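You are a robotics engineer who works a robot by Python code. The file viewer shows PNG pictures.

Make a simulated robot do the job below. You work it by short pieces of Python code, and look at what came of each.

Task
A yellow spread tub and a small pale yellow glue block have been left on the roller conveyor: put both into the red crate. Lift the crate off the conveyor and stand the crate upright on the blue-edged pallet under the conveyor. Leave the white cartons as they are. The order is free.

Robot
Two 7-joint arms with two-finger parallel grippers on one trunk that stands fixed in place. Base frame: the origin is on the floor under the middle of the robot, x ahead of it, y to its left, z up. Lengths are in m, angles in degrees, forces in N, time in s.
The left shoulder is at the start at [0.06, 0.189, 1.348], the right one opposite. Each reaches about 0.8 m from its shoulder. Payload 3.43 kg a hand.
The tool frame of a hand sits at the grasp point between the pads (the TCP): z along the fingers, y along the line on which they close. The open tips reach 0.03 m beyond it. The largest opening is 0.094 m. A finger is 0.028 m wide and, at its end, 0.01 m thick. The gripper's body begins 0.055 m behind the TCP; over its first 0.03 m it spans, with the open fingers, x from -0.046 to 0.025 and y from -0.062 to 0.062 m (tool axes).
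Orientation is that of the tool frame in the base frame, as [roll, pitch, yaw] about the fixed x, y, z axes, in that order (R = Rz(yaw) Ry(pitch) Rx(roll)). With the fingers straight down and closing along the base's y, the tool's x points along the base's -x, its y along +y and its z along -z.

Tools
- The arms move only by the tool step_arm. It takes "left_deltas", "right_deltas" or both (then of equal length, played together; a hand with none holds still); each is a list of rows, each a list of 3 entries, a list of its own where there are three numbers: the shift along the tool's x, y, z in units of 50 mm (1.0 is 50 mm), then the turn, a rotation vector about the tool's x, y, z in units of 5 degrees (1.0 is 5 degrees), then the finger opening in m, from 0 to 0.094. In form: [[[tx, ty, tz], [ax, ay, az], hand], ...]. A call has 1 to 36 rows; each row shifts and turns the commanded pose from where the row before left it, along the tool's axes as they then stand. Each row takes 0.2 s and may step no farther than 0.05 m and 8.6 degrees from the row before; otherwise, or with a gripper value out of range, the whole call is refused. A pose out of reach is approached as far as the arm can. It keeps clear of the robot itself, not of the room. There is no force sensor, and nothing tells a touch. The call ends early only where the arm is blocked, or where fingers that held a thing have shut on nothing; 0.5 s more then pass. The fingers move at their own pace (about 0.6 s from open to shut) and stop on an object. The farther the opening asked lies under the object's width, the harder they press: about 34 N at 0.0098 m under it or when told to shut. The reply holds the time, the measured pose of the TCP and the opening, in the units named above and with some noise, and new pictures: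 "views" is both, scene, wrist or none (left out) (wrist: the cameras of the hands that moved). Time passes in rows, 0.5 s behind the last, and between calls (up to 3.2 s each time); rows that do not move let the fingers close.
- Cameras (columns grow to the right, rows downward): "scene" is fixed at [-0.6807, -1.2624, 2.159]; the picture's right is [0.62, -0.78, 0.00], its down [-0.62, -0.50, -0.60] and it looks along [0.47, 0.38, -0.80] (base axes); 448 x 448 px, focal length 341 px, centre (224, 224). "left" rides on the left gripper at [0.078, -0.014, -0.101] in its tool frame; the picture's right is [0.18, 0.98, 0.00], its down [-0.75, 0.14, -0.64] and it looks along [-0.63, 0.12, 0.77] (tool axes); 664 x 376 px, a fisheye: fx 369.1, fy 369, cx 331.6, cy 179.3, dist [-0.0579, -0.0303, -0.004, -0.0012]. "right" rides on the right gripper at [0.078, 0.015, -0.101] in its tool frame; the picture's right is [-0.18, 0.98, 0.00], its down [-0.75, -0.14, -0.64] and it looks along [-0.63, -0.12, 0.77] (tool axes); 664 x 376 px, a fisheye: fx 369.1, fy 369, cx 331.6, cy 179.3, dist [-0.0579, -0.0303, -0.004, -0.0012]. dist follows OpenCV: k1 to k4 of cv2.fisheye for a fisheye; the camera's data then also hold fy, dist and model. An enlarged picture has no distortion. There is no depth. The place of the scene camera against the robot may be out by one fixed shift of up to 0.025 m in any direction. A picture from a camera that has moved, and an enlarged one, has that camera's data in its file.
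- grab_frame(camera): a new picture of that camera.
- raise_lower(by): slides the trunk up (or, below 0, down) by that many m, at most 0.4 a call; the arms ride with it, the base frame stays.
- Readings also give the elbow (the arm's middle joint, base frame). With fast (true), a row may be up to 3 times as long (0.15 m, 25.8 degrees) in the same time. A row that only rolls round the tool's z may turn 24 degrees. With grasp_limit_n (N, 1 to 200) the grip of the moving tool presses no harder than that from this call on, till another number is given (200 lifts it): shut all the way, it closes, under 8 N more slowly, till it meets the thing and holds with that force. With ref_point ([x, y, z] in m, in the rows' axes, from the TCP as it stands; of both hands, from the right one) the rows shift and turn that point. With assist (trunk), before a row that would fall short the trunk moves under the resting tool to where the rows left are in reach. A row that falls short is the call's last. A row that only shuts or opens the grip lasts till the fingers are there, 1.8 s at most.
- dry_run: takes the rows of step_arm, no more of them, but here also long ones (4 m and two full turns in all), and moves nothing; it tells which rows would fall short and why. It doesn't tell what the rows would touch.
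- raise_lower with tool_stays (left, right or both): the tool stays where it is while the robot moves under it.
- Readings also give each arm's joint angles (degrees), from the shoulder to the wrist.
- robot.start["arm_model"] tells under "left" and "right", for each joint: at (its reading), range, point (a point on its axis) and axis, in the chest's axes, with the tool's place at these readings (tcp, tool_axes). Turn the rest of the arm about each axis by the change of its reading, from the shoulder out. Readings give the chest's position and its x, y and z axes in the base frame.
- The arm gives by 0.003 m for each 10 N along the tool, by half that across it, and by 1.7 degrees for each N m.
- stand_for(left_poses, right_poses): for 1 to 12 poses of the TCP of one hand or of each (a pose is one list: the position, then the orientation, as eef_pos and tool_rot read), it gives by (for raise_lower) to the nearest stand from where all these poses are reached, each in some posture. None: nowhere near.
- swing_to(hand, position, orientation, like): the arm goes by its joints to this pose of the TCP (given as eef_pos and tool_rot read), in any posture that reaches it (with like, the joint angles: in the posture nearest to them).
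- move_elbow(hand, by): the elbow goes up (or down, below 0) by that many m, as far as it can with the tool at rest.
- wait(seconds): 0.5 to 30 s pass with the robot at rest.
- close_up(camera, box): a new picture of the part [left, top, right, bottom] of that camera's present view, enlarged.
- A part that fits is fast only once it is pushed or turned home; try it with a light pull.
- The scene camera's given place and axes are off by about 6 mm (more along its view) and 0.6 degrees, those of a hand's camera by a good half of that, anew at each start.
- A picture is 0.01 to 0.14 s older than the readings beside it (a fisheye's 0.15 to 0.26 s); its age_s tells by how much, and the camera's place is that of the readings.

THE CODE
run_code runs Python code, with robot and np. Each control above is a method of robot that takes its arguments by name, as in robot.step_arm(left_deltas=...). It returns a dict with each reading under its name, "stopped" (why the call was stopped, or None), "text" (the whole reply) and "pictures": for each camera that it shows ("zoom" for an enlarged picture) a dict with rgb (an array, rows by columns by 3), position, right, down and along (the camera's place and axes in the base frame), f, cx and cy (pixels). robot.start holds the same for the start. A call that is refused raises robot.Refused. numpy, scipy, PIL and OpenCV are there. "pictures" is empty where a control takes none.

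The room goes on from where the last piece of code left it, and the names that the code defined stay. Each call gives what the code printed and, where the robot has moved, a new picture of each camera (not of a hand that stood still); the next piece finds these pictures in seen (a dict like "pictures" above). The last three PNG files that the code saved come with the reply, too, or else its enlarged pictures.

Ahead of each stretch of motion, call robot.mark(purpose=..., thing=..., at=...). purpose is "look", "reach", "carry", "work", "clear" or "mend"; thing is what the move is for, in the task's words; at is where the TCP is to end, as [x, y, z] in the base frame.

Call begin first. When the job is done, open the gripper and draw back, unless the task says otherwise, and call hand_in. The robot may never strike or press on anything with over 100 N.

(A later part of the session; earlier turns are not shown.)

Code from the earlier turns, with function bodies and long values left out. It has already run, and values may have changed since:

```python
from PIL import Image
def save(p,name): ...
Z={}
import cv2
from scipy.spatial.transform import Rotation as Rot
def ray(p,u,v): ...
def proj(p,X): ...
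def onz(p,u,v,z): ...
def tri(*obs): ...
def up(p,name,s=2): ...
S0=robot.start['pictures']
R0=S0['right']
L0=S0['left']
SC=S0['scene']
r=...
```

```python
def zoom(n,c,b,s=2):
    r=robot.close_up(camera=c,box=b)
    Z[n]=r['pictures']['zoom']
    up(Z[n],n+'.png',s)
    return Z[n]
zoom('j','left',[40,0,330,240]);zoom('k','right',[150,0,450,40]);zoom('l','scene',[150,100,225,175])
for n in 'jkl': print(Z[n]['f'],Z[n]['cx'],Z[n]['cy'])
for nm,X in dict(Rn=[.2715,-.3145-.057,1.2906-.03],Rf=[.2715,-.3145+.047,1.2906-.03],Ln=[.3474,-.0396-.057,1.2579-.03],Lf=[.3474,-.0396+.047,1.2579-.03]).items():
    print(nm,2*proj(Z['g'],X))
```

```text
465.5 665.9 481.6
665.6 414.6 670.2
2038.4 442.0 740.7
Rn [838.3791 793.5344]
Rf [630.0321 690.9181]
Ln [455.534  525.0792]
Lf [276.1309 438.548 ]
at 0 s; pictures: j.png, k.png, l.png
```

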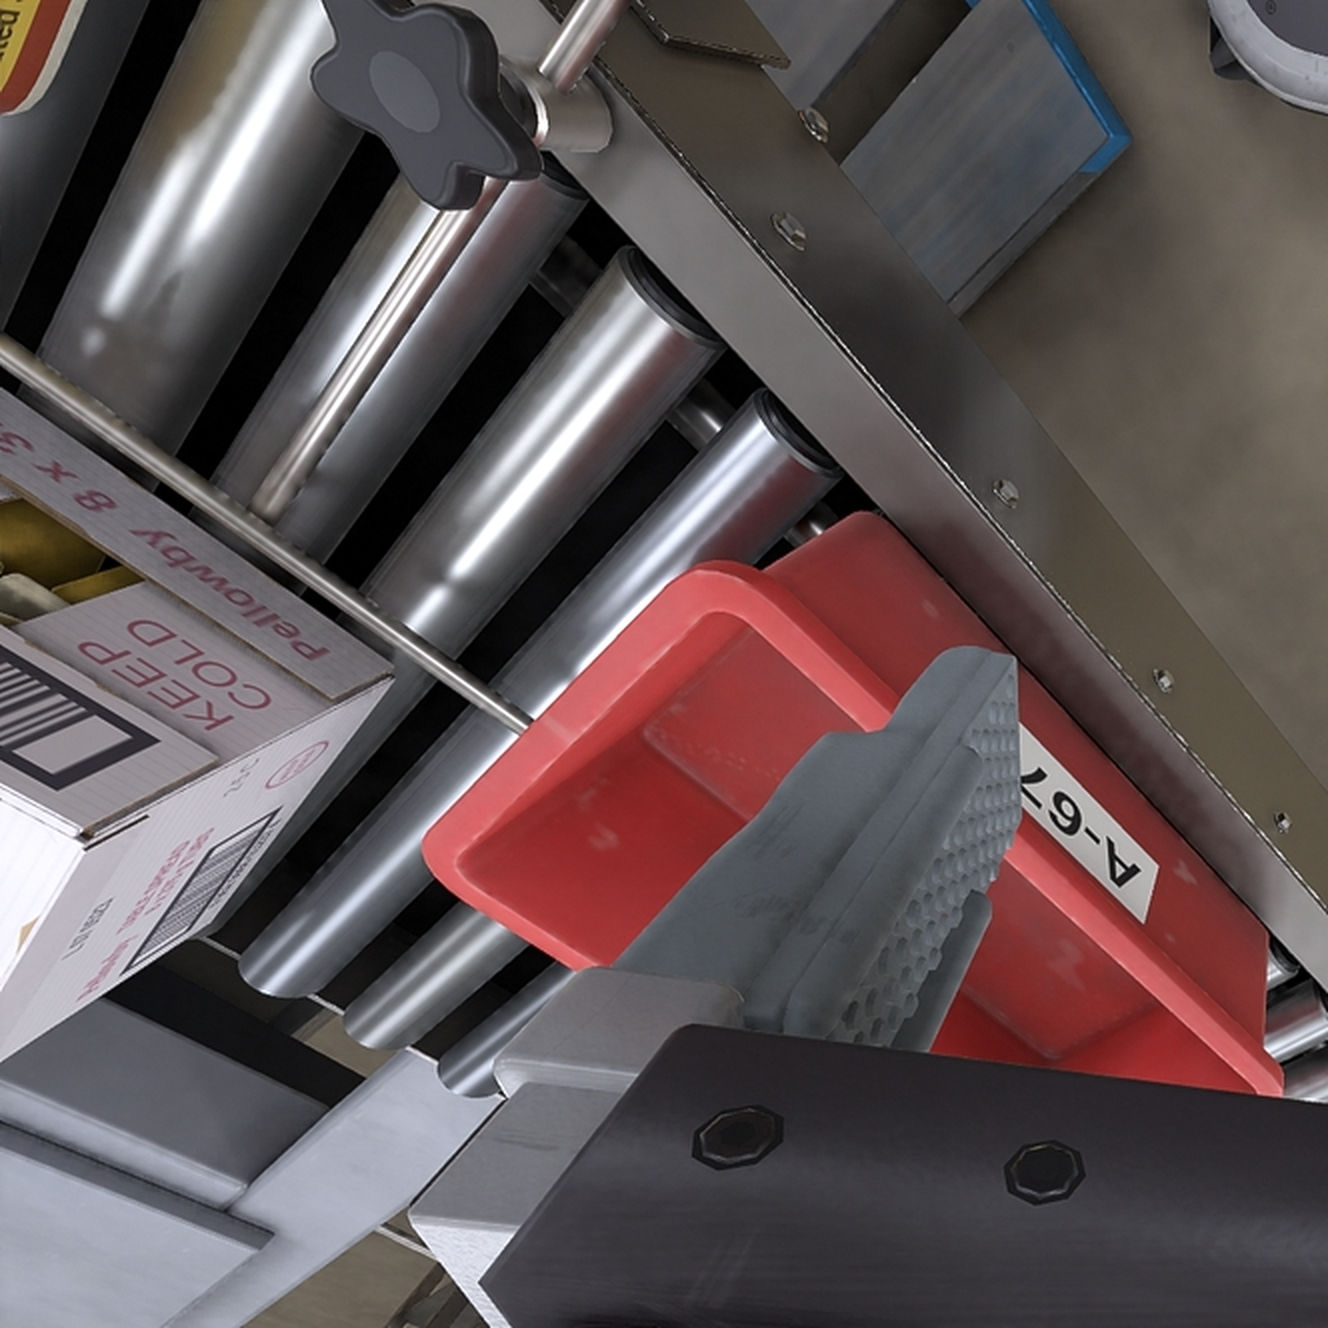

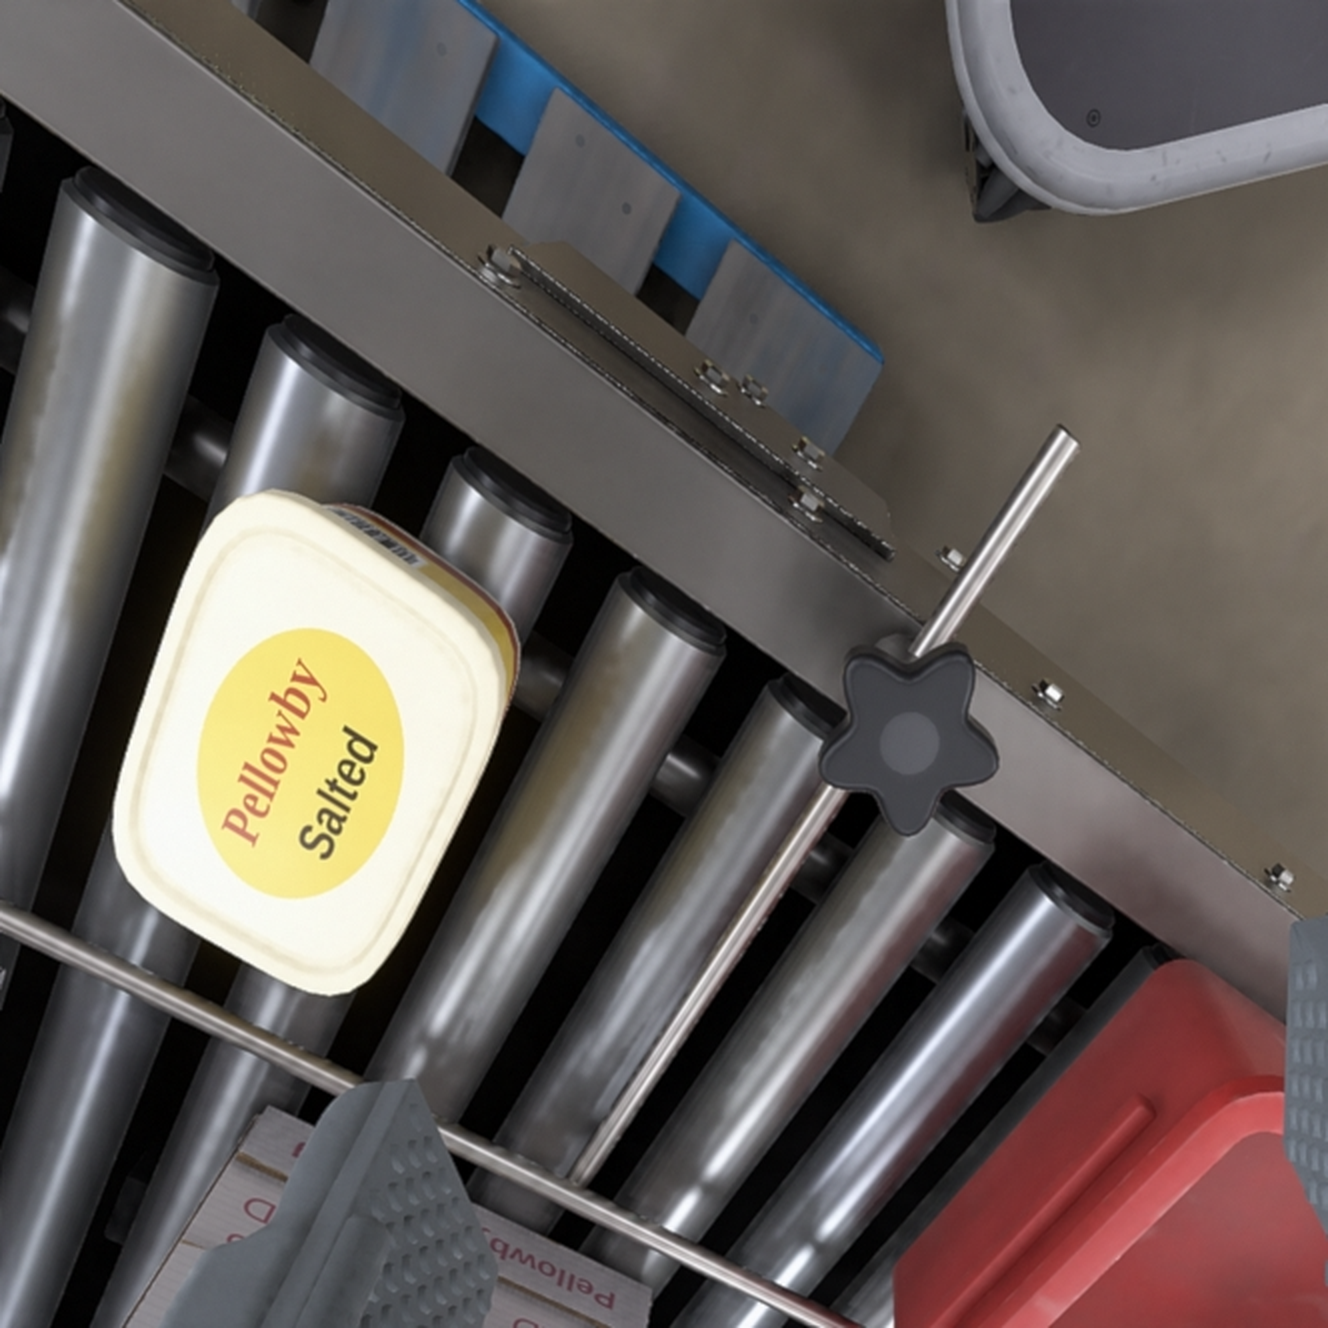

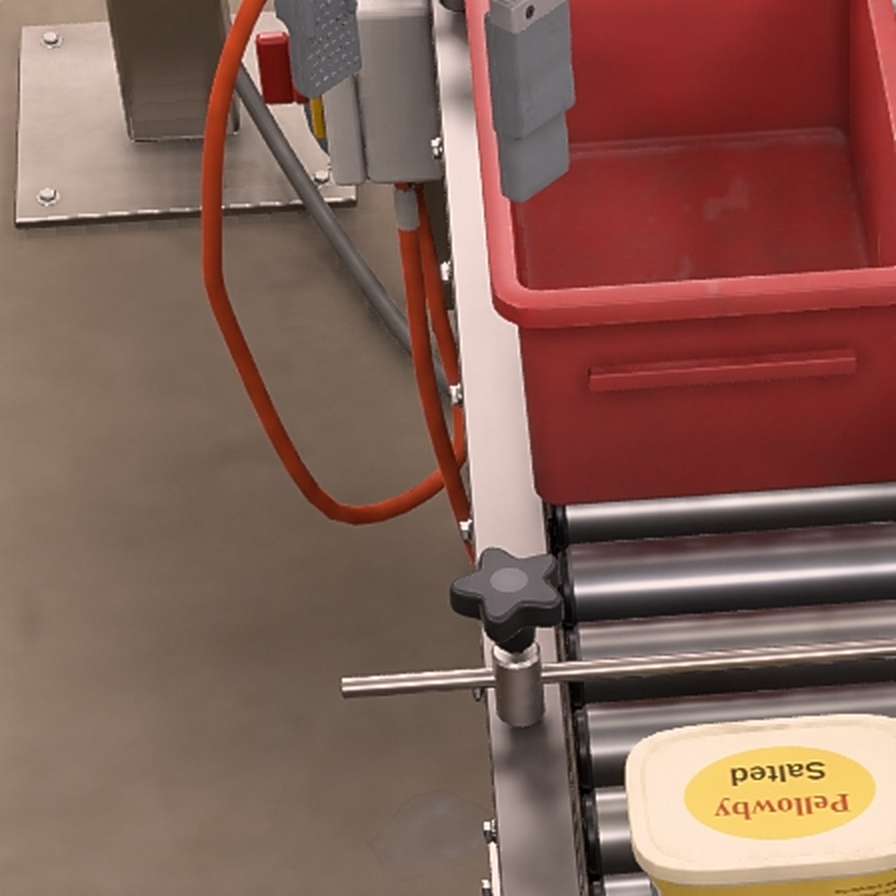

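```python
from scipy.optimize import least_squares
def corr(p,c):
    q=dict(p);R=Rot.from_rotvec(c[3:6]).as_matrix()
    q['position']=np.array(p['position'])+c[:3]
    for k in('right','down','along'): q[k]=R@np.array(p[k])
    return q
Z['R0']=R0;Z['L0']=L0;Z['SC']=SC
cam_of={**{k:0 for k in 'abcdefgl'},'SC':0,**{k:1 for k in 'hik'},'R0':1,'j':2,'L0':2}
pts=dict(
 knob=[('l',509,580),('k',910,743),('j',405,93)],
 rodend=[('l',343,688),('k',1069,435)],
 rodj=[('e',636,103),('k',577,1187),('j',262,520)],
 tub=[('e',422,255),('k',301,763)],
 rimspot=[('d',475,524),('i',453,978),('j',552,741)],
 ribL=[('d',352,608),('i',582,741)],
 ribR=[('d',619,592),('i',303,1035)],
 floorspot=[('d',492,440),('i',835,1097)],
 stain=[('l',440,830),('i',1135,487),('L0',824,199)],
 pal=[('k',885,362),('j',1130,138)],
 bolt1=[('l',465,530),('i',738,449),('j',1008,491)],
 carton=[('e',797,40),('j',84,842)],
 carton2=[('e',815,203),('h',497,1098)],
)
del pts['floorspot'],pts['carton']
known=[([.2715,-.3145-.056,1.2906-.03],('g',780,843)),([.2715,-.3145+.047,1.2906-.03],('g',577,742)),([.3474,-.0396-.056,1.2579-.03],('g',410,574)),([.3474,-.0396+.047,1.2579-.03],('g',233,489))]
names=list(pts)
X0=np.array([tri(*[(Z[n],u/2,v/2) for n,u,v in pts[k]])[0] for k in names])
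def res(x,show=False):
    C=x[:18].reshape(3,6);X=x[18:].reshape(-1,3);r=[]
    for k,P in zip(names,X):
        for n,u,v in pts[k]:
            e=(proj(corr(Z[n],C[cam_of[n]]),P)-[u/2,v/2]);r+=list(e/1.5)
            if show: print(k,n,e,P)
    for P,(n,u,v) in known:
        e=(proj(corr(Z[n],C[0]),P)-[u/2,v/2]);r+=list(e/2.5)
        if show: print('known',e)
    r+=list(C[0,:3]/.016)+list(C[0,3:]/np.radians(.5))
    for c in C[1:]: r+=list(c[:3]/.003)+list(c[3:]/np.radians(.3))
    r.append(X[names.index('stain'),2]/.002)
    return np.array(r)
s=least_squares(res,np.r_[np.zeros(18),X0.ravel()]);res(s.x,True)
C=s.x[:18].reshape(3,6);print(C[:,:3],np.degrees(C[:,3:]))
```

```text
knob l [-0.3842  0.2579] [ 0.303  -0.3     1.0159]
knob k [ 0.0386 -0.4198] [ 0.303  -0.3     1.0159]
knob j [-0.3536  0.6143] [ 0.303  -0.3     1.0159]
rodend l [-0.0845  0.0131] [ 0.2489 -0.2459  0.963 ]
rodend k [-0.0263  0.0355] [ 0.2489 -0.2459  0.963 ]
rodj e [ 1.1733 -0.7498] [ 0.4536 -0.4498  0.9615]
rodj k [ 0.6952 -1.3527] [ 0.4536 -0.4498  0.9615]
rodj j [-0.3391  0.1161] [ 0.4536 -0.4498  0.9615]
tub e [-2.2813  1.3975] [ 0.2795 -0.4677  1.0062]
tub k [-0.4819  1.6638] [ 0.2795 -0.4677  1.0062]
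rimspot d [-0.6327 -0.5977] [ 0.4621 -0.2832  1.068 ]
rimspot i [-0.7686  1.8772] [ 0.4621 -0.2832  1.068 ]
rimspot j [ 1.1474 -2.3416] [ 0.4621 -0.2832  1.068 ]
ribL d [-0.1234  0.0949] [ 0.4253 -0.2409  1.0245]
ribL i [-0.0175  0.0861] [ 0.4253 -0.2409  1.0245]
ribR d [ 0.2685 -0.3676] [ 0.511  -0.3256  1.0225]
ribR i [-0.0016 -0.3078] [ 0.511  -0.3256  1.0225]
stain l [-0.5533  0.248 ] [0.9039 0.4097 0.    ]
stain i [-0.2994  0.7799] [0.9039 0.4097 0.    ]
stain L0 [ 0.4036 -0.482 ] [0.9039 0.4097 0.    ]
pal k [ 0.1036 -0.7766] [ 0.2854 -0.2703  0.041 ]
pal j [-0.5843  0.8911] [ 0.2854 -0.2703  0.041 ]
bolt1 l [ 0.6295 -0.1209] [ 0.4032 -0.1736  0.9135]
bolt1 i [ 0.3115 -1.0897] [ 0.4032 -0.1736  0.9135]
bolt1 j [-0.5909  1.0726] [ 0.4032 -0.1736  0.9135]
carton2 e [ 0.6665 -0.7463] [ 0.335  -0.6253  1.0868]
carton2 h [ 0.0481 -0.7523] [ 0.335  -0.6253  1.0868]
known [1.4658 0.4745]
known [1.418  0.2932]
known [-0.2533  0.4459]
known [0.7584 0.2208]
[[ 0.0166 -0.0175  0.0137]
 [ 0.0012 -0.0043  0.0019]
 [ 0.0013 -0.0007 -0.0054]] [[ 0.2177 -0.0797  0.0646]
 [-0.0095  0.0995 -0.3486]
 [-0.0263 -0.2937  0.1021]]
at 0 s; pictures: none, as the robot has not moved
```

```python
s2=np.sqrt(.5)
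U=np.array([s2,s2,0]);V=np.array([s2,-s2,0]);W=np.array([0,0,1.])
def uv(X): X=np.array(X);return np.array([X@U,X@V,X[2]])
def xyz(u,v,z): return u*U+v*V+z*W
def cz(n): return corr(Z[n],C[cam_of[n]])
def projN(p,X):
    d=X-np.array(p['position']);c=np.stack([d@np.array(p[k]) for k in('right','down','along')],-1)
    if p.get('model')=='fisheye':
        r=np.hypot(c[...,0],c[...,1])+1e-12; th=np.arctan2(r,c[...,2]); k=p['dist']
        td=th*(1+k[0]*th**2+k[1]*th**4+k[2]*th**6+k[3]*th**8)
        td=np.where(th>1.35,10,td)
        return p['cx']+p['f']*td*c[...,0]/r,p['cy']+p['fy']*td*c[...,1]/r
    zz=np.maximum(c[...,2],1e-4)
    return p['cx']+p['f']*c[...,0]/zz,p['cy']+p.get('fy',p['f'])*c[...,1]/zz
def top(p,z,ur,vr,ppm=3000,grid=.02):
    vs=np.arange(vr[0],vr[1],1/ppm);us=np.arange(ur[1],ur[0],-1/ppm)
    X=us[:,None,None]*U+vs[None,:,None]*V+z*W
    a,b=projN(p,X)
    im=cv2.remap(np.ascontiguousarray(p['rgb']),(a-.5).astype('f4'),(b-.5).astype('f4'),cv2.INTER_CUBIC)
    ov=im.copy()
    for g in np.arange(np.ceil(vr[0]/grid),vr[1]/grid)*grid:
        x=int(round((g-vr[0])*ppm));cv2.line(ov,(x,0),(x,len(us)),(0,255,0),1);
    for g in np.arange(np.ceil(ur[0]/grid),ur[1]/grid)*grid:
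        y=int(round((ur[1]-g)*ppm));cv2.line(ov,(0,y),(len(vs),y),(0,255,0),1)
    im=cv2.addWeighted(im,.6,ov,.4,0)
    for g in np.arange(np.ceil(vr[0]/grid),vr[1]/grid)*grid:
        cv2.putText(im,'%.2f'%g,(int((g-vr[0])*ppm)+2,12),0,.4,(0,255,255),1)
    for g in np.arange(np.ceil(ur[0]/grid),ur[1]/grid)*grid:
        cv2.putText(im,'%.2f'%g,(0,int((ur[1]-g)*ppm)-2),0,.4,(0,255,255),1)
    return im
def sv(im,n): Image.fromarray(im).save(n+'.png')
sv(np.hstack([top(cz(n),1.006,(-.22,-.04),(.42,.63)) for n in 'ek']),'t1')
for a,b in [((352,575),(432,145)),((572,562),(400,470)),((362,700),(340,38)),((581,682),(316,358))]:
    X,e=tri((cz('e'),a[0]/2,a[1]/2),(cz('h'),b[0]/2,b[1]/2));print('block',uv(X),e)
sv(np.hstack([top(cz(n),.975,(-.42,-.24),(.42,.63)) for n in 'eh']),'t2')
sv(np.hstack([top(cz(n),1.068,(.08,.46),(.39,.66),1700) for n in ('d','i','j')]),'t3')
```

```text
block [-0.2938  0.4868  0.9927] [0. 0.]
block [-0.2954  0.5714  0.9898] [0.002 0.002]
block [-0.3316  0.4868  0.9618] [0.0005 0.0005]
block [-0.3331  0.5699  0.9611] [0.0028 0.0028]
at 0 s; pictures: t1.png, t2.png, t3.png
```

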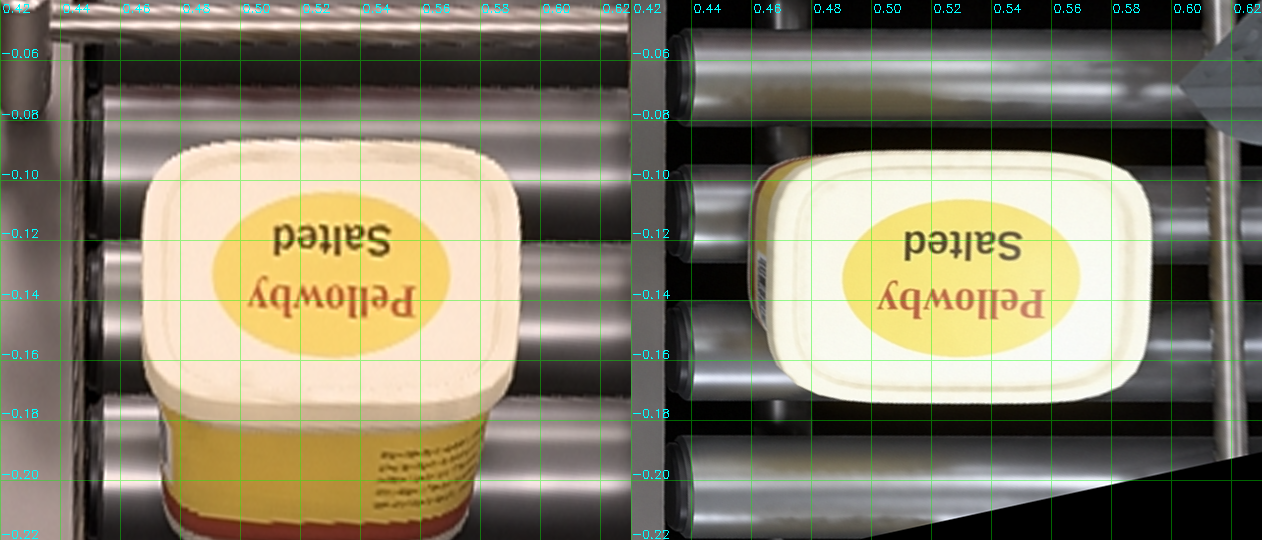

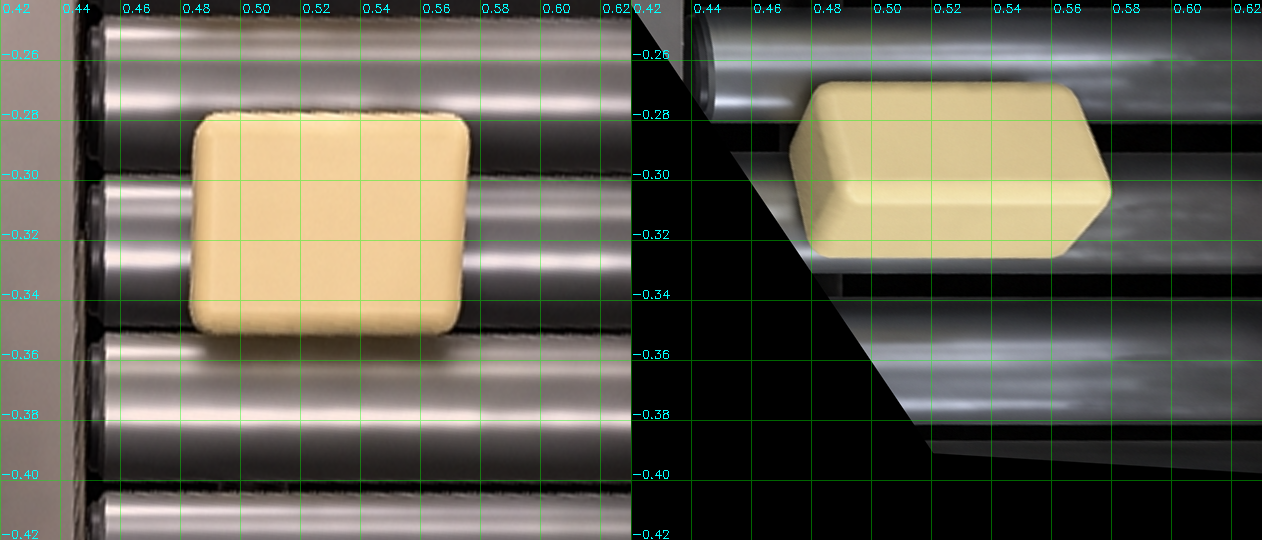

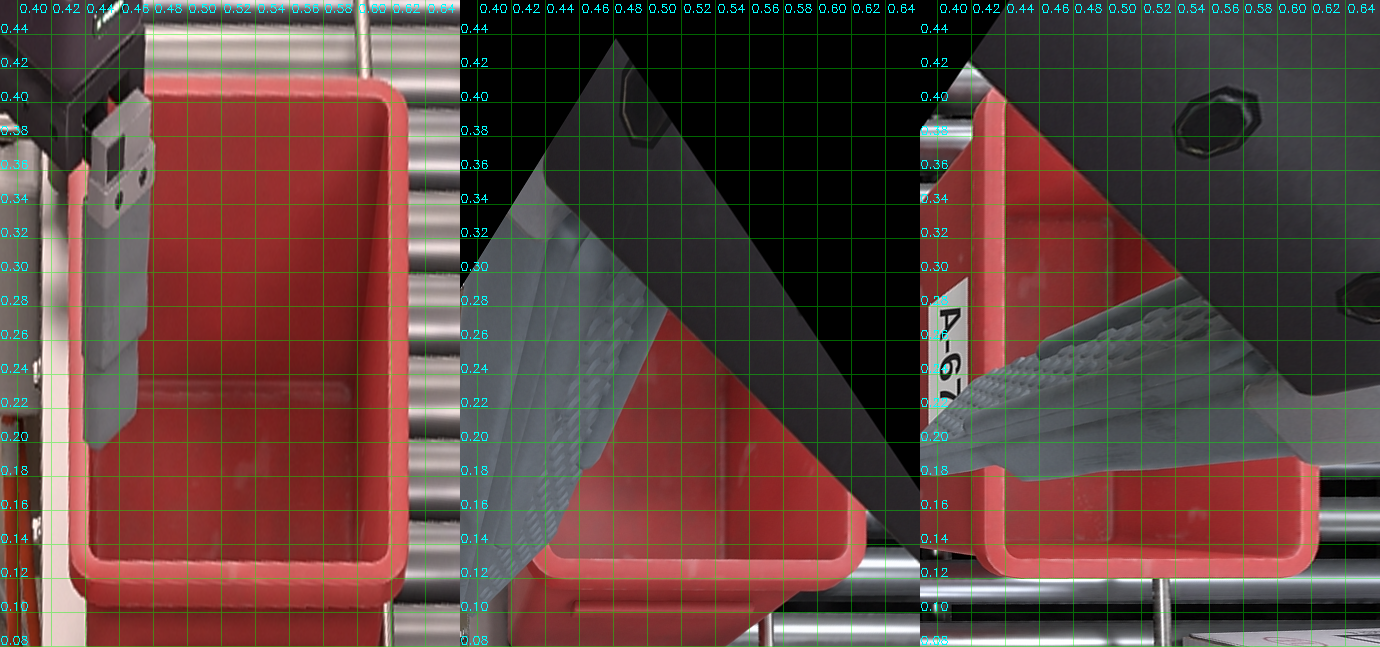

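```python
from scipy.spatial.transform import Slerp
def Rr(rpy): return Rot.from_euler('xyz',rpy,degrees=True)
def Rax(x,z):
    x=np.array(x,float);z=np.array(z,float);return Rot.from_matrix(np.c_[x,np.cross(z,x),z])
cmd={h:[np.array(robot.start[h+'_eef_pos']),Rr(robot.start[h+'_tool_rot']),0.094] for h in('left','right')}
def plan(start,wps,vmax=.2,wmax=35,sm=.5,T=None):
    # wps: (pos,Rot,grip[,speed]); corners and ends are rounded by a moving average of sm seconds
    P=[start[0]];Rs=[start[1]];G=[start[2]];t=[0]
    for w in wps:
        v=w[3] if len(w)>3 else vmax
        dt=max(np.linalg.norm(w[0]-P[-1])/v,np.degrees((w[1]*Rs[-1].inv()).magnitude())/wmax,1e-3)
        P.append(np.array(w[0]));Rs.append(w[1]);G.append(w[2]);t.append(t[-1]+dt)
    t=np.array(t);P=np.array(P)
    n=int(np.ceil((t[-1]+sm)/.2-1e-9)) if T is None else T
    t*=(n*.2-sm)/t[-1]
    sl=Slerp(t,Rot.concatenate(Rs));out=[]
    for k in range(1,n+1):
        ts=np.clip(np.linspace(k*.2-sm,k*.2,21),0,t[-1])
        out.append([np.array([np.interp(ts,t,P[:,i]).mean() for i in range(3)]),sl(ts).mean(),float(np.interp(ts,t,G).mean())])
    return out
def rows(start,poses):
    p,R=start[0],start[1];o=[]
    for q,S,g in poses:
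        o.append([[float(a) for a in R.inv().apply(q-p)/.05],[float(a) for a in np.degrees((R.inv()*S).as_rotvec())/5],float(np.clip(round(g,5),0,.094))]);p,R=q,S
    return o
def report(r):
    print('t',r.get('time_s'),'stopped',r['stopped'])
    for h in('left','right'):
        p=np.array(r[h+'_eef_pos'])
        print(h,'uvz',uv(p),'err',uv(p-cmd[h][0]),'rot err',uv(np.degrees((Rr(r[h+'_tool_rot'])*cmd[h][1].inv()).as_rotvec())),'gap',r[h+'_finger_gap'],'\n   q',r[h+'_joint angles'],'elbow',uv(r[h+'_elbow']))
    print('chest',r['chest position'])
def go(right=None,left=None,dry=False,**kw):
    a={}
    if right: a['right_deltas']=rows(cmd['right'],right)
    if left: a['left_deltas']=rows(cmd['left'],left)
    if dry:
        r=robot.dry_run(**a);print(r['text']);return r
    r=robot.step_arm(**a,**kw)
    if right: cmd['right']=list(right[-1])
    if left: cmd['left']=list(left[-1])
    report(r)
    if r['stopped']: print(r['text'])
    return r
RD=Rax(-V,-W)
tl=np.radians(38)
RL=Rax([0,np.cos(tl),-np.sin(tl)],[0,-np.sin(tl),-np.cos(tl)])
PL=np.array([.37,.32,1.28])
lp=plan(cmd['left'],[(PL,RL,.094)],wmax=38)
rp=plan(cmd['right'],[(xyz(-.132,.53,1.12),RD,.094),(xyz(-.132,.53,1.065),RD,.094,.12)],T=len(lp))
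print(len(lp),uv(PL))
go(rp,lp,dry=True)
print('chest corner',uv(onz(cz('SC'),440/3,400/3,1.2)),uv(onz(cz('SC'),335/3,470/3,1.2)))
print('cable',uv(tri((cz('i'),1115/2,635/2),(cz('L0'),768/2,236/2))[0]),uv(tri((cz('R0'),1092/2,186/2),(cz('L0'),830/2,228/2))[0]))
print('estop',uv(tri((cz('l'),272/2,65/2),(cz('L0'),865/2,378/2),(cz('R0'),1187/2,308/2))[0]))
print('gland',uv(tri((cz('l'),405/2,190/2),(cz('L0'),818/2,330/2))[0]))
```

```text
16 [0.4879 0.0354 1.28  ]
left hand would fall short: row 12, 13, 14, 15, 16 (row 12: joint 6 at its end (1 is at the shoulder); short by 0.007 m and 2.0 degrees; another posture of the arm reaches the last pose; with assist the robot looks for a place from which the rows are in reach)
chest corner [-0.09    0.2288  1.2   ] [-0.2296  0.0857  1.2   ]
cable [0.7013 0.4169 0.4177] [0.6627 0.3168 0.5399]
estop [0.6138 0.3242 0.8708]
gland [0.6383 0.3734 0.7602]
at 0 s; pictures: scene
```

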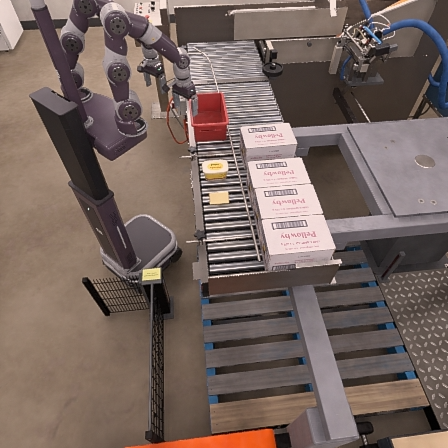

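```python
AM=robot.start['arm_model']
def fk(h,q,chest=np.array([.001,-.0005,1.347])):
    m=AM[h];R=Rot.identity();t=np.zeros(3);pts=[]
    for i in range(7):
        p=np.array(m['point'][i]);pts.append(R.apply(p)+t+chest)
        Ri=Rot.from_rotvec(np.array(m['axis'][i])*np.radians(q[i]-m['at'][i]))
        t=t+R.apply(p-Ri.apply(p));R=R*Ri
    return R.apply(m['tcp'])+t+chest,R*Rot.from_matrix(np.array(m['tool_axes']).T),np.array(pts)
def ik(h,p,R,cz_=1.347,q0=None):
    m=AM[h];q0=np.array(m['at'] if q0 is None else q0,float);lo,hi=np.array(m['range']).T;ch=np.array([.001,-.0005,cz_])
    def f(q):
        a,b,_=fk(h,q,ch);return np.r_[(a-p)*1000,np.degrees((b*R.inv()).as_rotvec())*3,(q-q0)*.01]
    s=least_squares(f,np.clip(q0,lo+1.1,hi-1.1),bounds=(lo+1,hi-1));return s.x,np.linalg.norm(s.fun[:6]),fk(h,s.x,ch)[2]
for nm,p,c in [('tub',xyz(-.132,.53,.99),1.347),('block',xyz(-.3,.53,.978),1.347),('put',xyz(.318,.52,.995),1.347),('rim',xyz(.275,.435,1.03),1.347),('out',xyz(.22,.18,1.08),1.347),('low',xyz(.2,.18,.45),.7),('pal',xyz(-.17,.44,.15),.45)]:
    q,e,pp=ik('right',p,RD,c);print(nm,q.round(0),round(e,2),uv(pp[3]))
for tdeg,P,yaw in [(38,[.37,.32,1.28],0),(30,[.37,.32,1.25],0),(33,[.35,.32,1.23],0),(33,[.35,.28,1.23],5)]:
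    tl=np.radians(tdeg);R_=Rot.from_euler('z',yaw,degrees=True)*Rax([0,np.cos(tl),-np.sin(tl)],[0,-np.sin(tl),-np.cos(tl)])
    q,e,pp=ik('left',np.array(P),R_);print(tdeg,P,q.round(0),round(e,2))
```

```text
tub [ 52.  55.  16. 103.   0.   7.  -7.] 0.01 [-0.1243  0.4641  1.4594]
block [ 76.  63.  10.  91.  -0.  16. -30.] 0.0 [-0.245   0.4368  1.4332]
put [-5. 83. -5. 58.  0. 45. 50.] 0.01 [0.154  0.3816 1.3681]
rim [-10.  60.   5.  88.   0.  27.  55.] 0.01 [0.1512 0.3469 1.4614]
out [-44.  35.  18. 119.   1.   8.  89.] 0.03 [0.1467 0.1787 1.5476]
low [-44.  30.  18. 124.   1.   8.  89.] 0.03 [0.1296 0.1786 0.9184]
pal [ 62.  35.  27. 120.   1.  -1. -18.] 0.02 [-0.1616  0.4118  0.626 ]
38 [0.37, 0.32, 1.28] [  38.   28.  -12.  125.   34.   54. -148.] 46.86
30 [0.37, 0.32, 1.25] [  36.   32.  -12.  122.   29.   54. -145.] 19.53
33 [0.35, 0.32, 1.23] [  39.   35.  -12.  125.   30.   54. -151.] 16.08
33 [0.35, 0.28, 1.23] [  36.   33.  -12.  129.   35.   54. -147.] 2.02
at 0 s; pictures: none, as the robot has not moved
```

```python
for tdeg,P,yaw in [(38,[.32,.24,1.19],0),(40,[.32,.24,1.17],0),(38,[.33,.25,1.18],3),(36,[.33,.25,1.19],0)]:
    tl=np.radians(tdeg);R_=Rot.from_euler('z',yaw,degrees=True)*Rax([0,np.cos(tl),-np.sin(tl)],[0,-np.sin(tl),-np.cos(tl)])
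    q,e,pp=ik('left',np.array(P),R_);print(tdeg,P,uv(P),q.round(0),round(e,2))
    lp=plan(cmd['left'],[(np.array(P),R_,.094)],wmax=38)
    go(None,lp,dry=True)
print('base screw',tri((cz('f'),492/2,202/2),(cz('k'),1093/2,118/2),(cz('j'),1270/2,7/2)))
for p in [(1050,190),(1100,215),(960,80),(945,5),(1320,165)]: 
    X=onz(cz('k'),p[0]/2,p[1]/2,.2);print(X,uv(X))
```

```text
38 [0.32, 0.24, 1.19] [0.396  0.0566 1.19  ] [  34.   13.   33.  110.   39.   54. -156.] 0.01
every row is in reach
40 [0.32, 0.24, 1.17] [0.396  0.0566 1.17  ] [  35.   34.    5.  126. -136.  -50.   16.] 0.01
every row is in reach
38 [0.33, 0.25, 1.18] [0.4101 0.0566 1.18  ] [  35.   13.   38.  105.   40.   54. -155.] 0.01
every row is in reach
36 [0.33, 0.25, 1.19] [0.4101 0.0566 1.19  ] [  34.   14.   33.  108.   37.   54. -154.] 0.01
every row is in reach
base screw (array([ 0.1754, -0.1244,  0.2386]), array([0.0006, 0.0014, 0.002 ]))
[ 0.2041 -0.1489  0.2   ] [0.039  0.2496 0.2   ]
[ 0.2236 -0.1164  0.2   ] [0.0758 0.2405 0.2   ]
[ 0.1385 -0.2019  0.2   ] [-0.0448  0.2407  0.2   ]
[ 0.1022 -0.2068  0.2   ] [-0.0739  0.2185  0.2   ]
[0.2261 0.0305 0.2   ] [0.1814 0.1383 0.2   ]
at 0 s; pictures: scene
```

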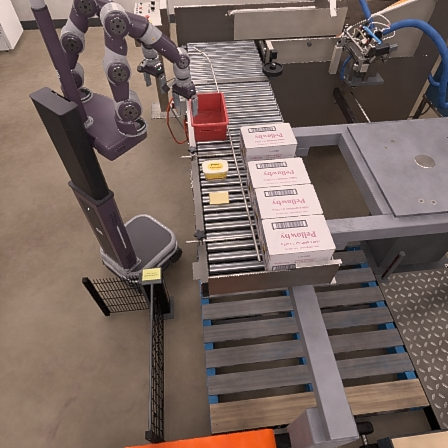

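```python
tl=np.radians(36);RL=Rax([0,np.cos(tl),-np.sin(tl)],[0,-np.sin(tl),-np.cos(tl)]);PL=np.array([.33,.25,1.19])
lp=plan(cmd['left'],[(PL,RL,.094)],wmax=38)
rp=plan(cmd['right'],[(xyz(-.132,.53,1.12),RD,.094),(xyz(-.132,.53,1.06),RD,.094,.12)],T=len(lp))
d=go(rp,lp,dry=True)
if 'every row' in d['text']:
    robot.mark(purpose='reach',thing='yellow spread tub',at=list(map(float,xyz(-.132,.53,.995))))
    r=go(rp,lp)
    zoom('m','right',[130,0,520,240]);zoom('n','right',[20,0,260,120])
```

```text
every row is in reach
t 4.3 stopped None
left uvz [0.411  0.0567 1.1915] err [0.0008 0.0001 0.0015] rot err [0.0135 0.128  0.0587] gap 0.094 
   q [34.2, 11.8, 36.1, 105.6, 36.6, 54.8, -153.2] elbow [ 0.3483 -0.0576  1.5848]
right uvz [-0.1296  0.5288  1.0613] err [ 0.0024 -0.0012  0.0013] rot err [-0.2     0.1     0.0002] gap 0.094 
   q [51.5, 41.1, 16.5, 109.2, 0.6, 12.9, -7.1] elbow [-0.1194  0.4327  1.5226]
chest [0.0015, -0.0, 1.347]
at 4 s; pictures: scene, right, left, m.png, n.png
```

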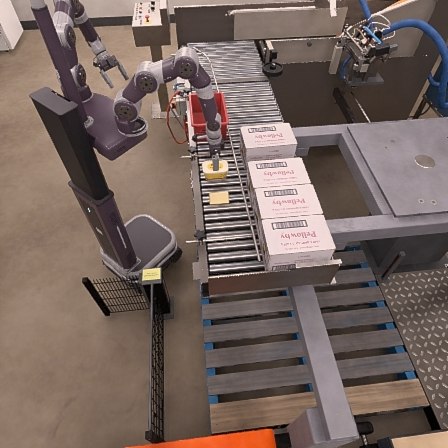

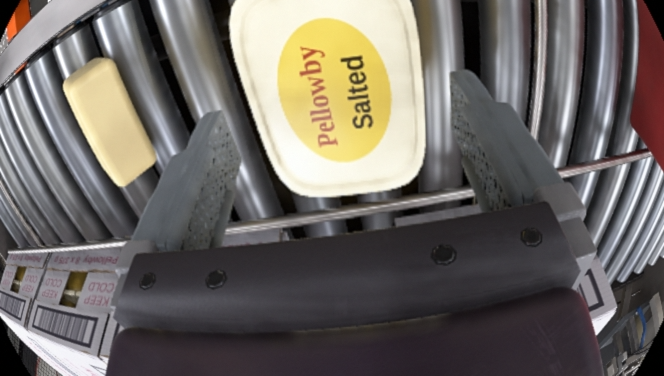

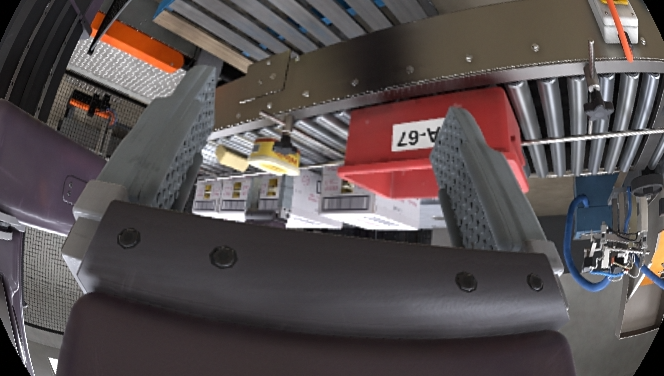

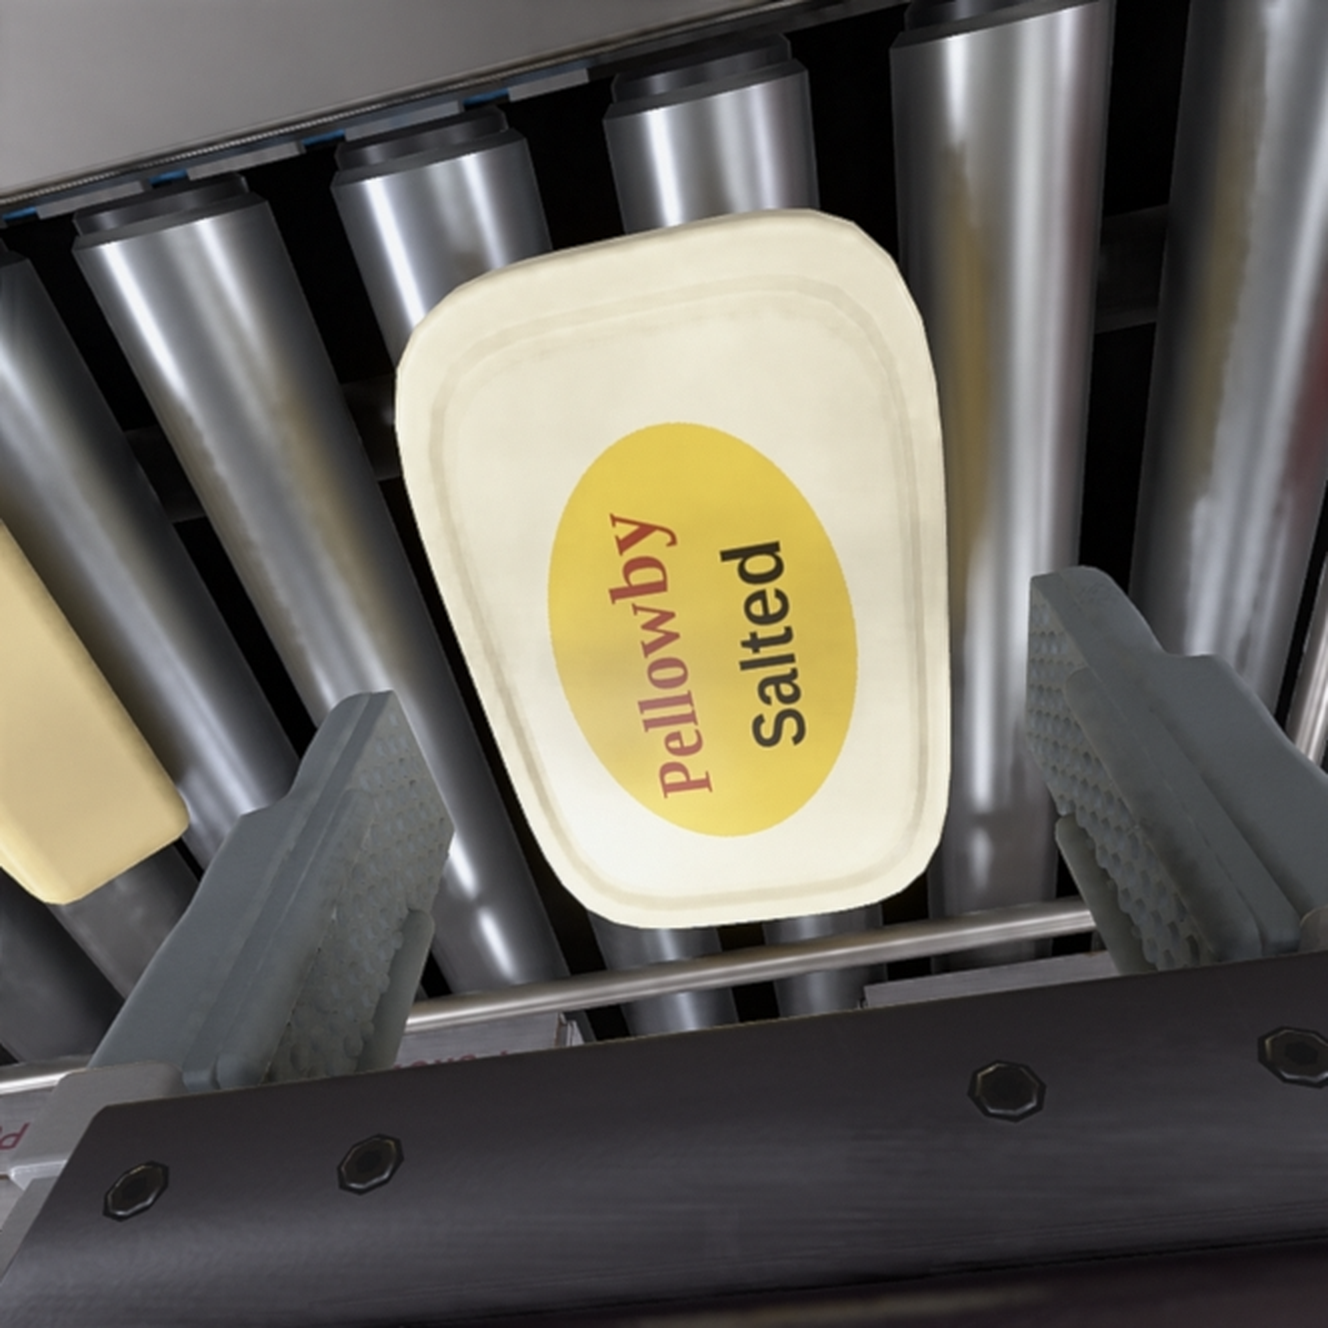

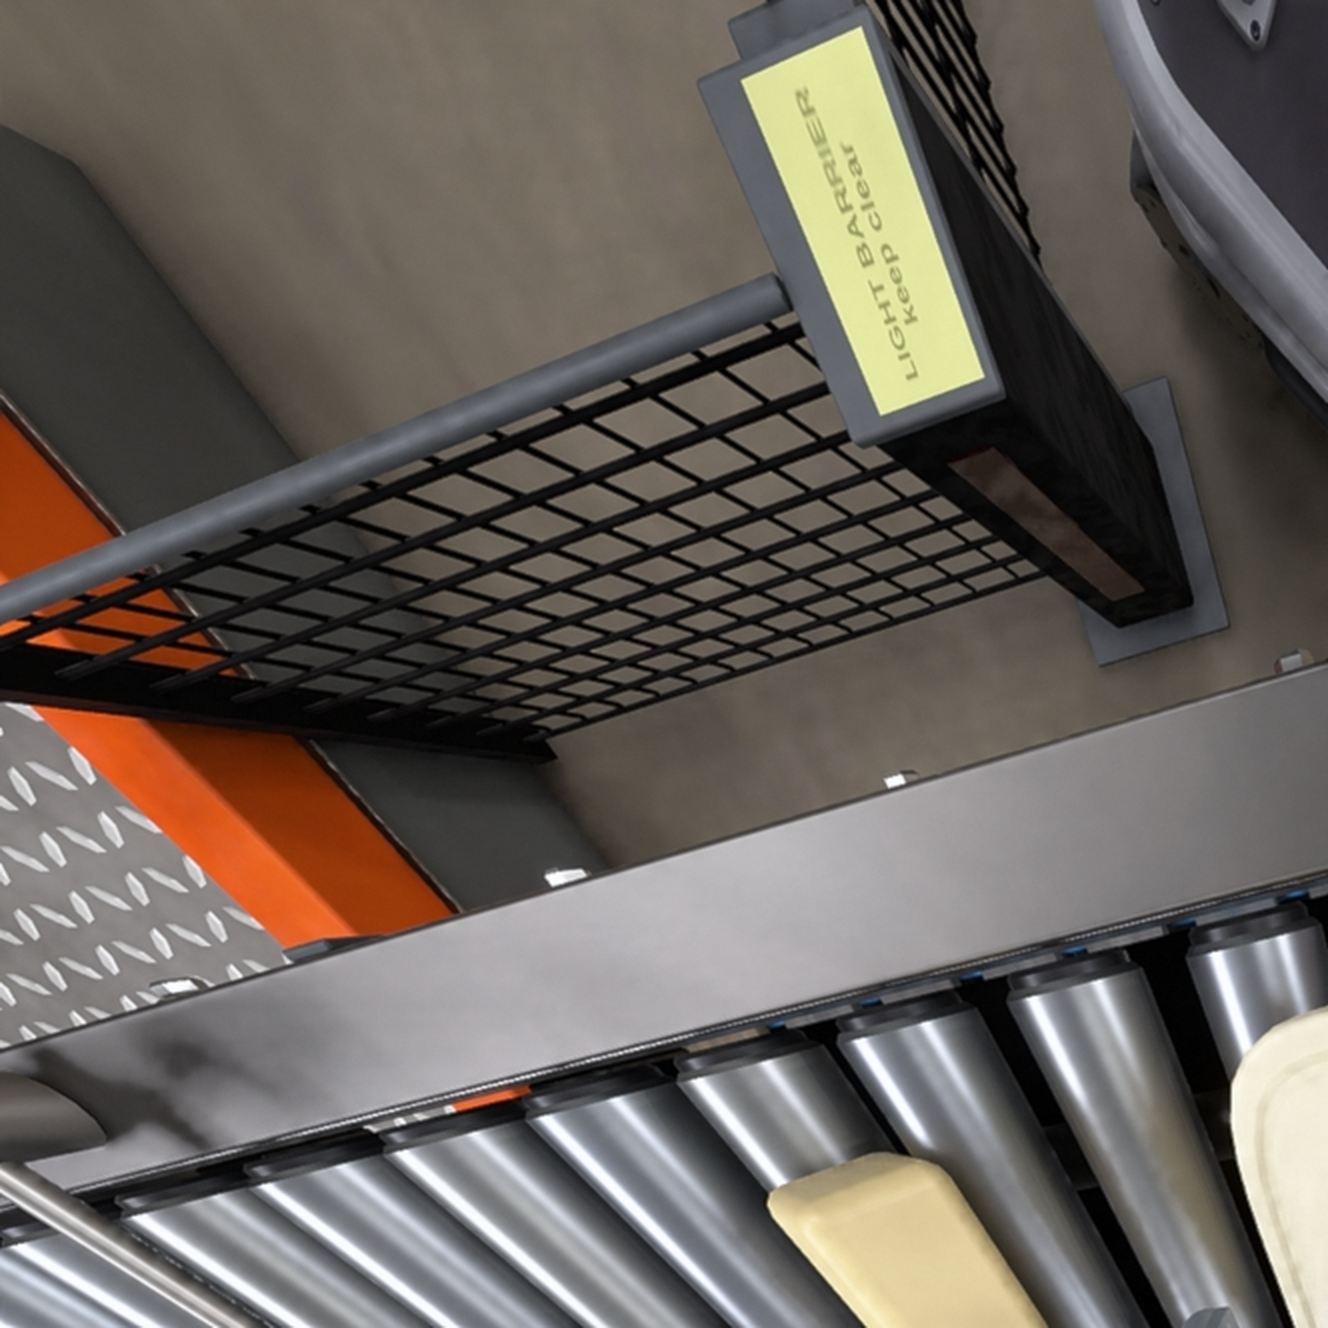

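```python
m=Z['m'];print(uv(m['position']))
zt=m['position'][2]-.131
for p in [(1031,577),(1028,720),(391,691),(453,832)]: print('tip',uv(onz(m,p[0]/2,p[1]/2,zt)))
print('label',[uv(tri((m,a[0]/2,a[1]/2),(cz('k'),b[0]/2,b[1]/2),(cz('e'),c[0]/2,c[1]/2))[0]) for a,b,c in [((722,553),(347,728),(373,246)),((665,797),(224,833),(491,277))]])
for p in [(943,450),(948,560),(949,650),(430,540),(460,630),(490,720),(620,238),(780,920)]: print('lid',uv(onz(m,p[0]/2,p[1]/2,1.006)))
zoom('o','left',[190,100,330,200]);zoom('p','scene',[180,130,255,205]);zoom('q','left',[150,0,520,120])
print('post',uv(tri((Z['n'],985/2,378/2),(cz('f'),448/2,350/2))[0]),uv(tri((Z['n'],1228/2,626/2),(cz('f'),507/2,477/2))[0]))
```

```text
[-0.1146  0.4501  1.1612]
tip [-0.0777  0.5128  1.0302]
tip [-0.0773  0.5362  1.0302]
tip [-0.1727  0.5132  1.0302]
tip [-0.1726  0.5406  1.0302]
label [array([-0.1234,  0.511 ,  1.0061]), array([-0.143 ,  0.5589,  1.0026])]
lid [-0.0849  0.5013  1.006 ]
lid [-0.0844  0.5189  1.006 ]
lid [-0.0845  0.5352  1.006 ]
lid [-0.1668  0.5002  1.006 ]
lid [-0.1673  0.516   1.006 ]
lid [-0.1678  0.5339  1.006 ]
lid [-0.1271  0.4659  1.006 ]
lid [-0.1216  0.5933  1.006 ]
post [-0.3396  0.1746  0.4367] [-0.3058  0.1965 -0.0168]
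at 4 s; pictures: o.png, p.png, q.png
```

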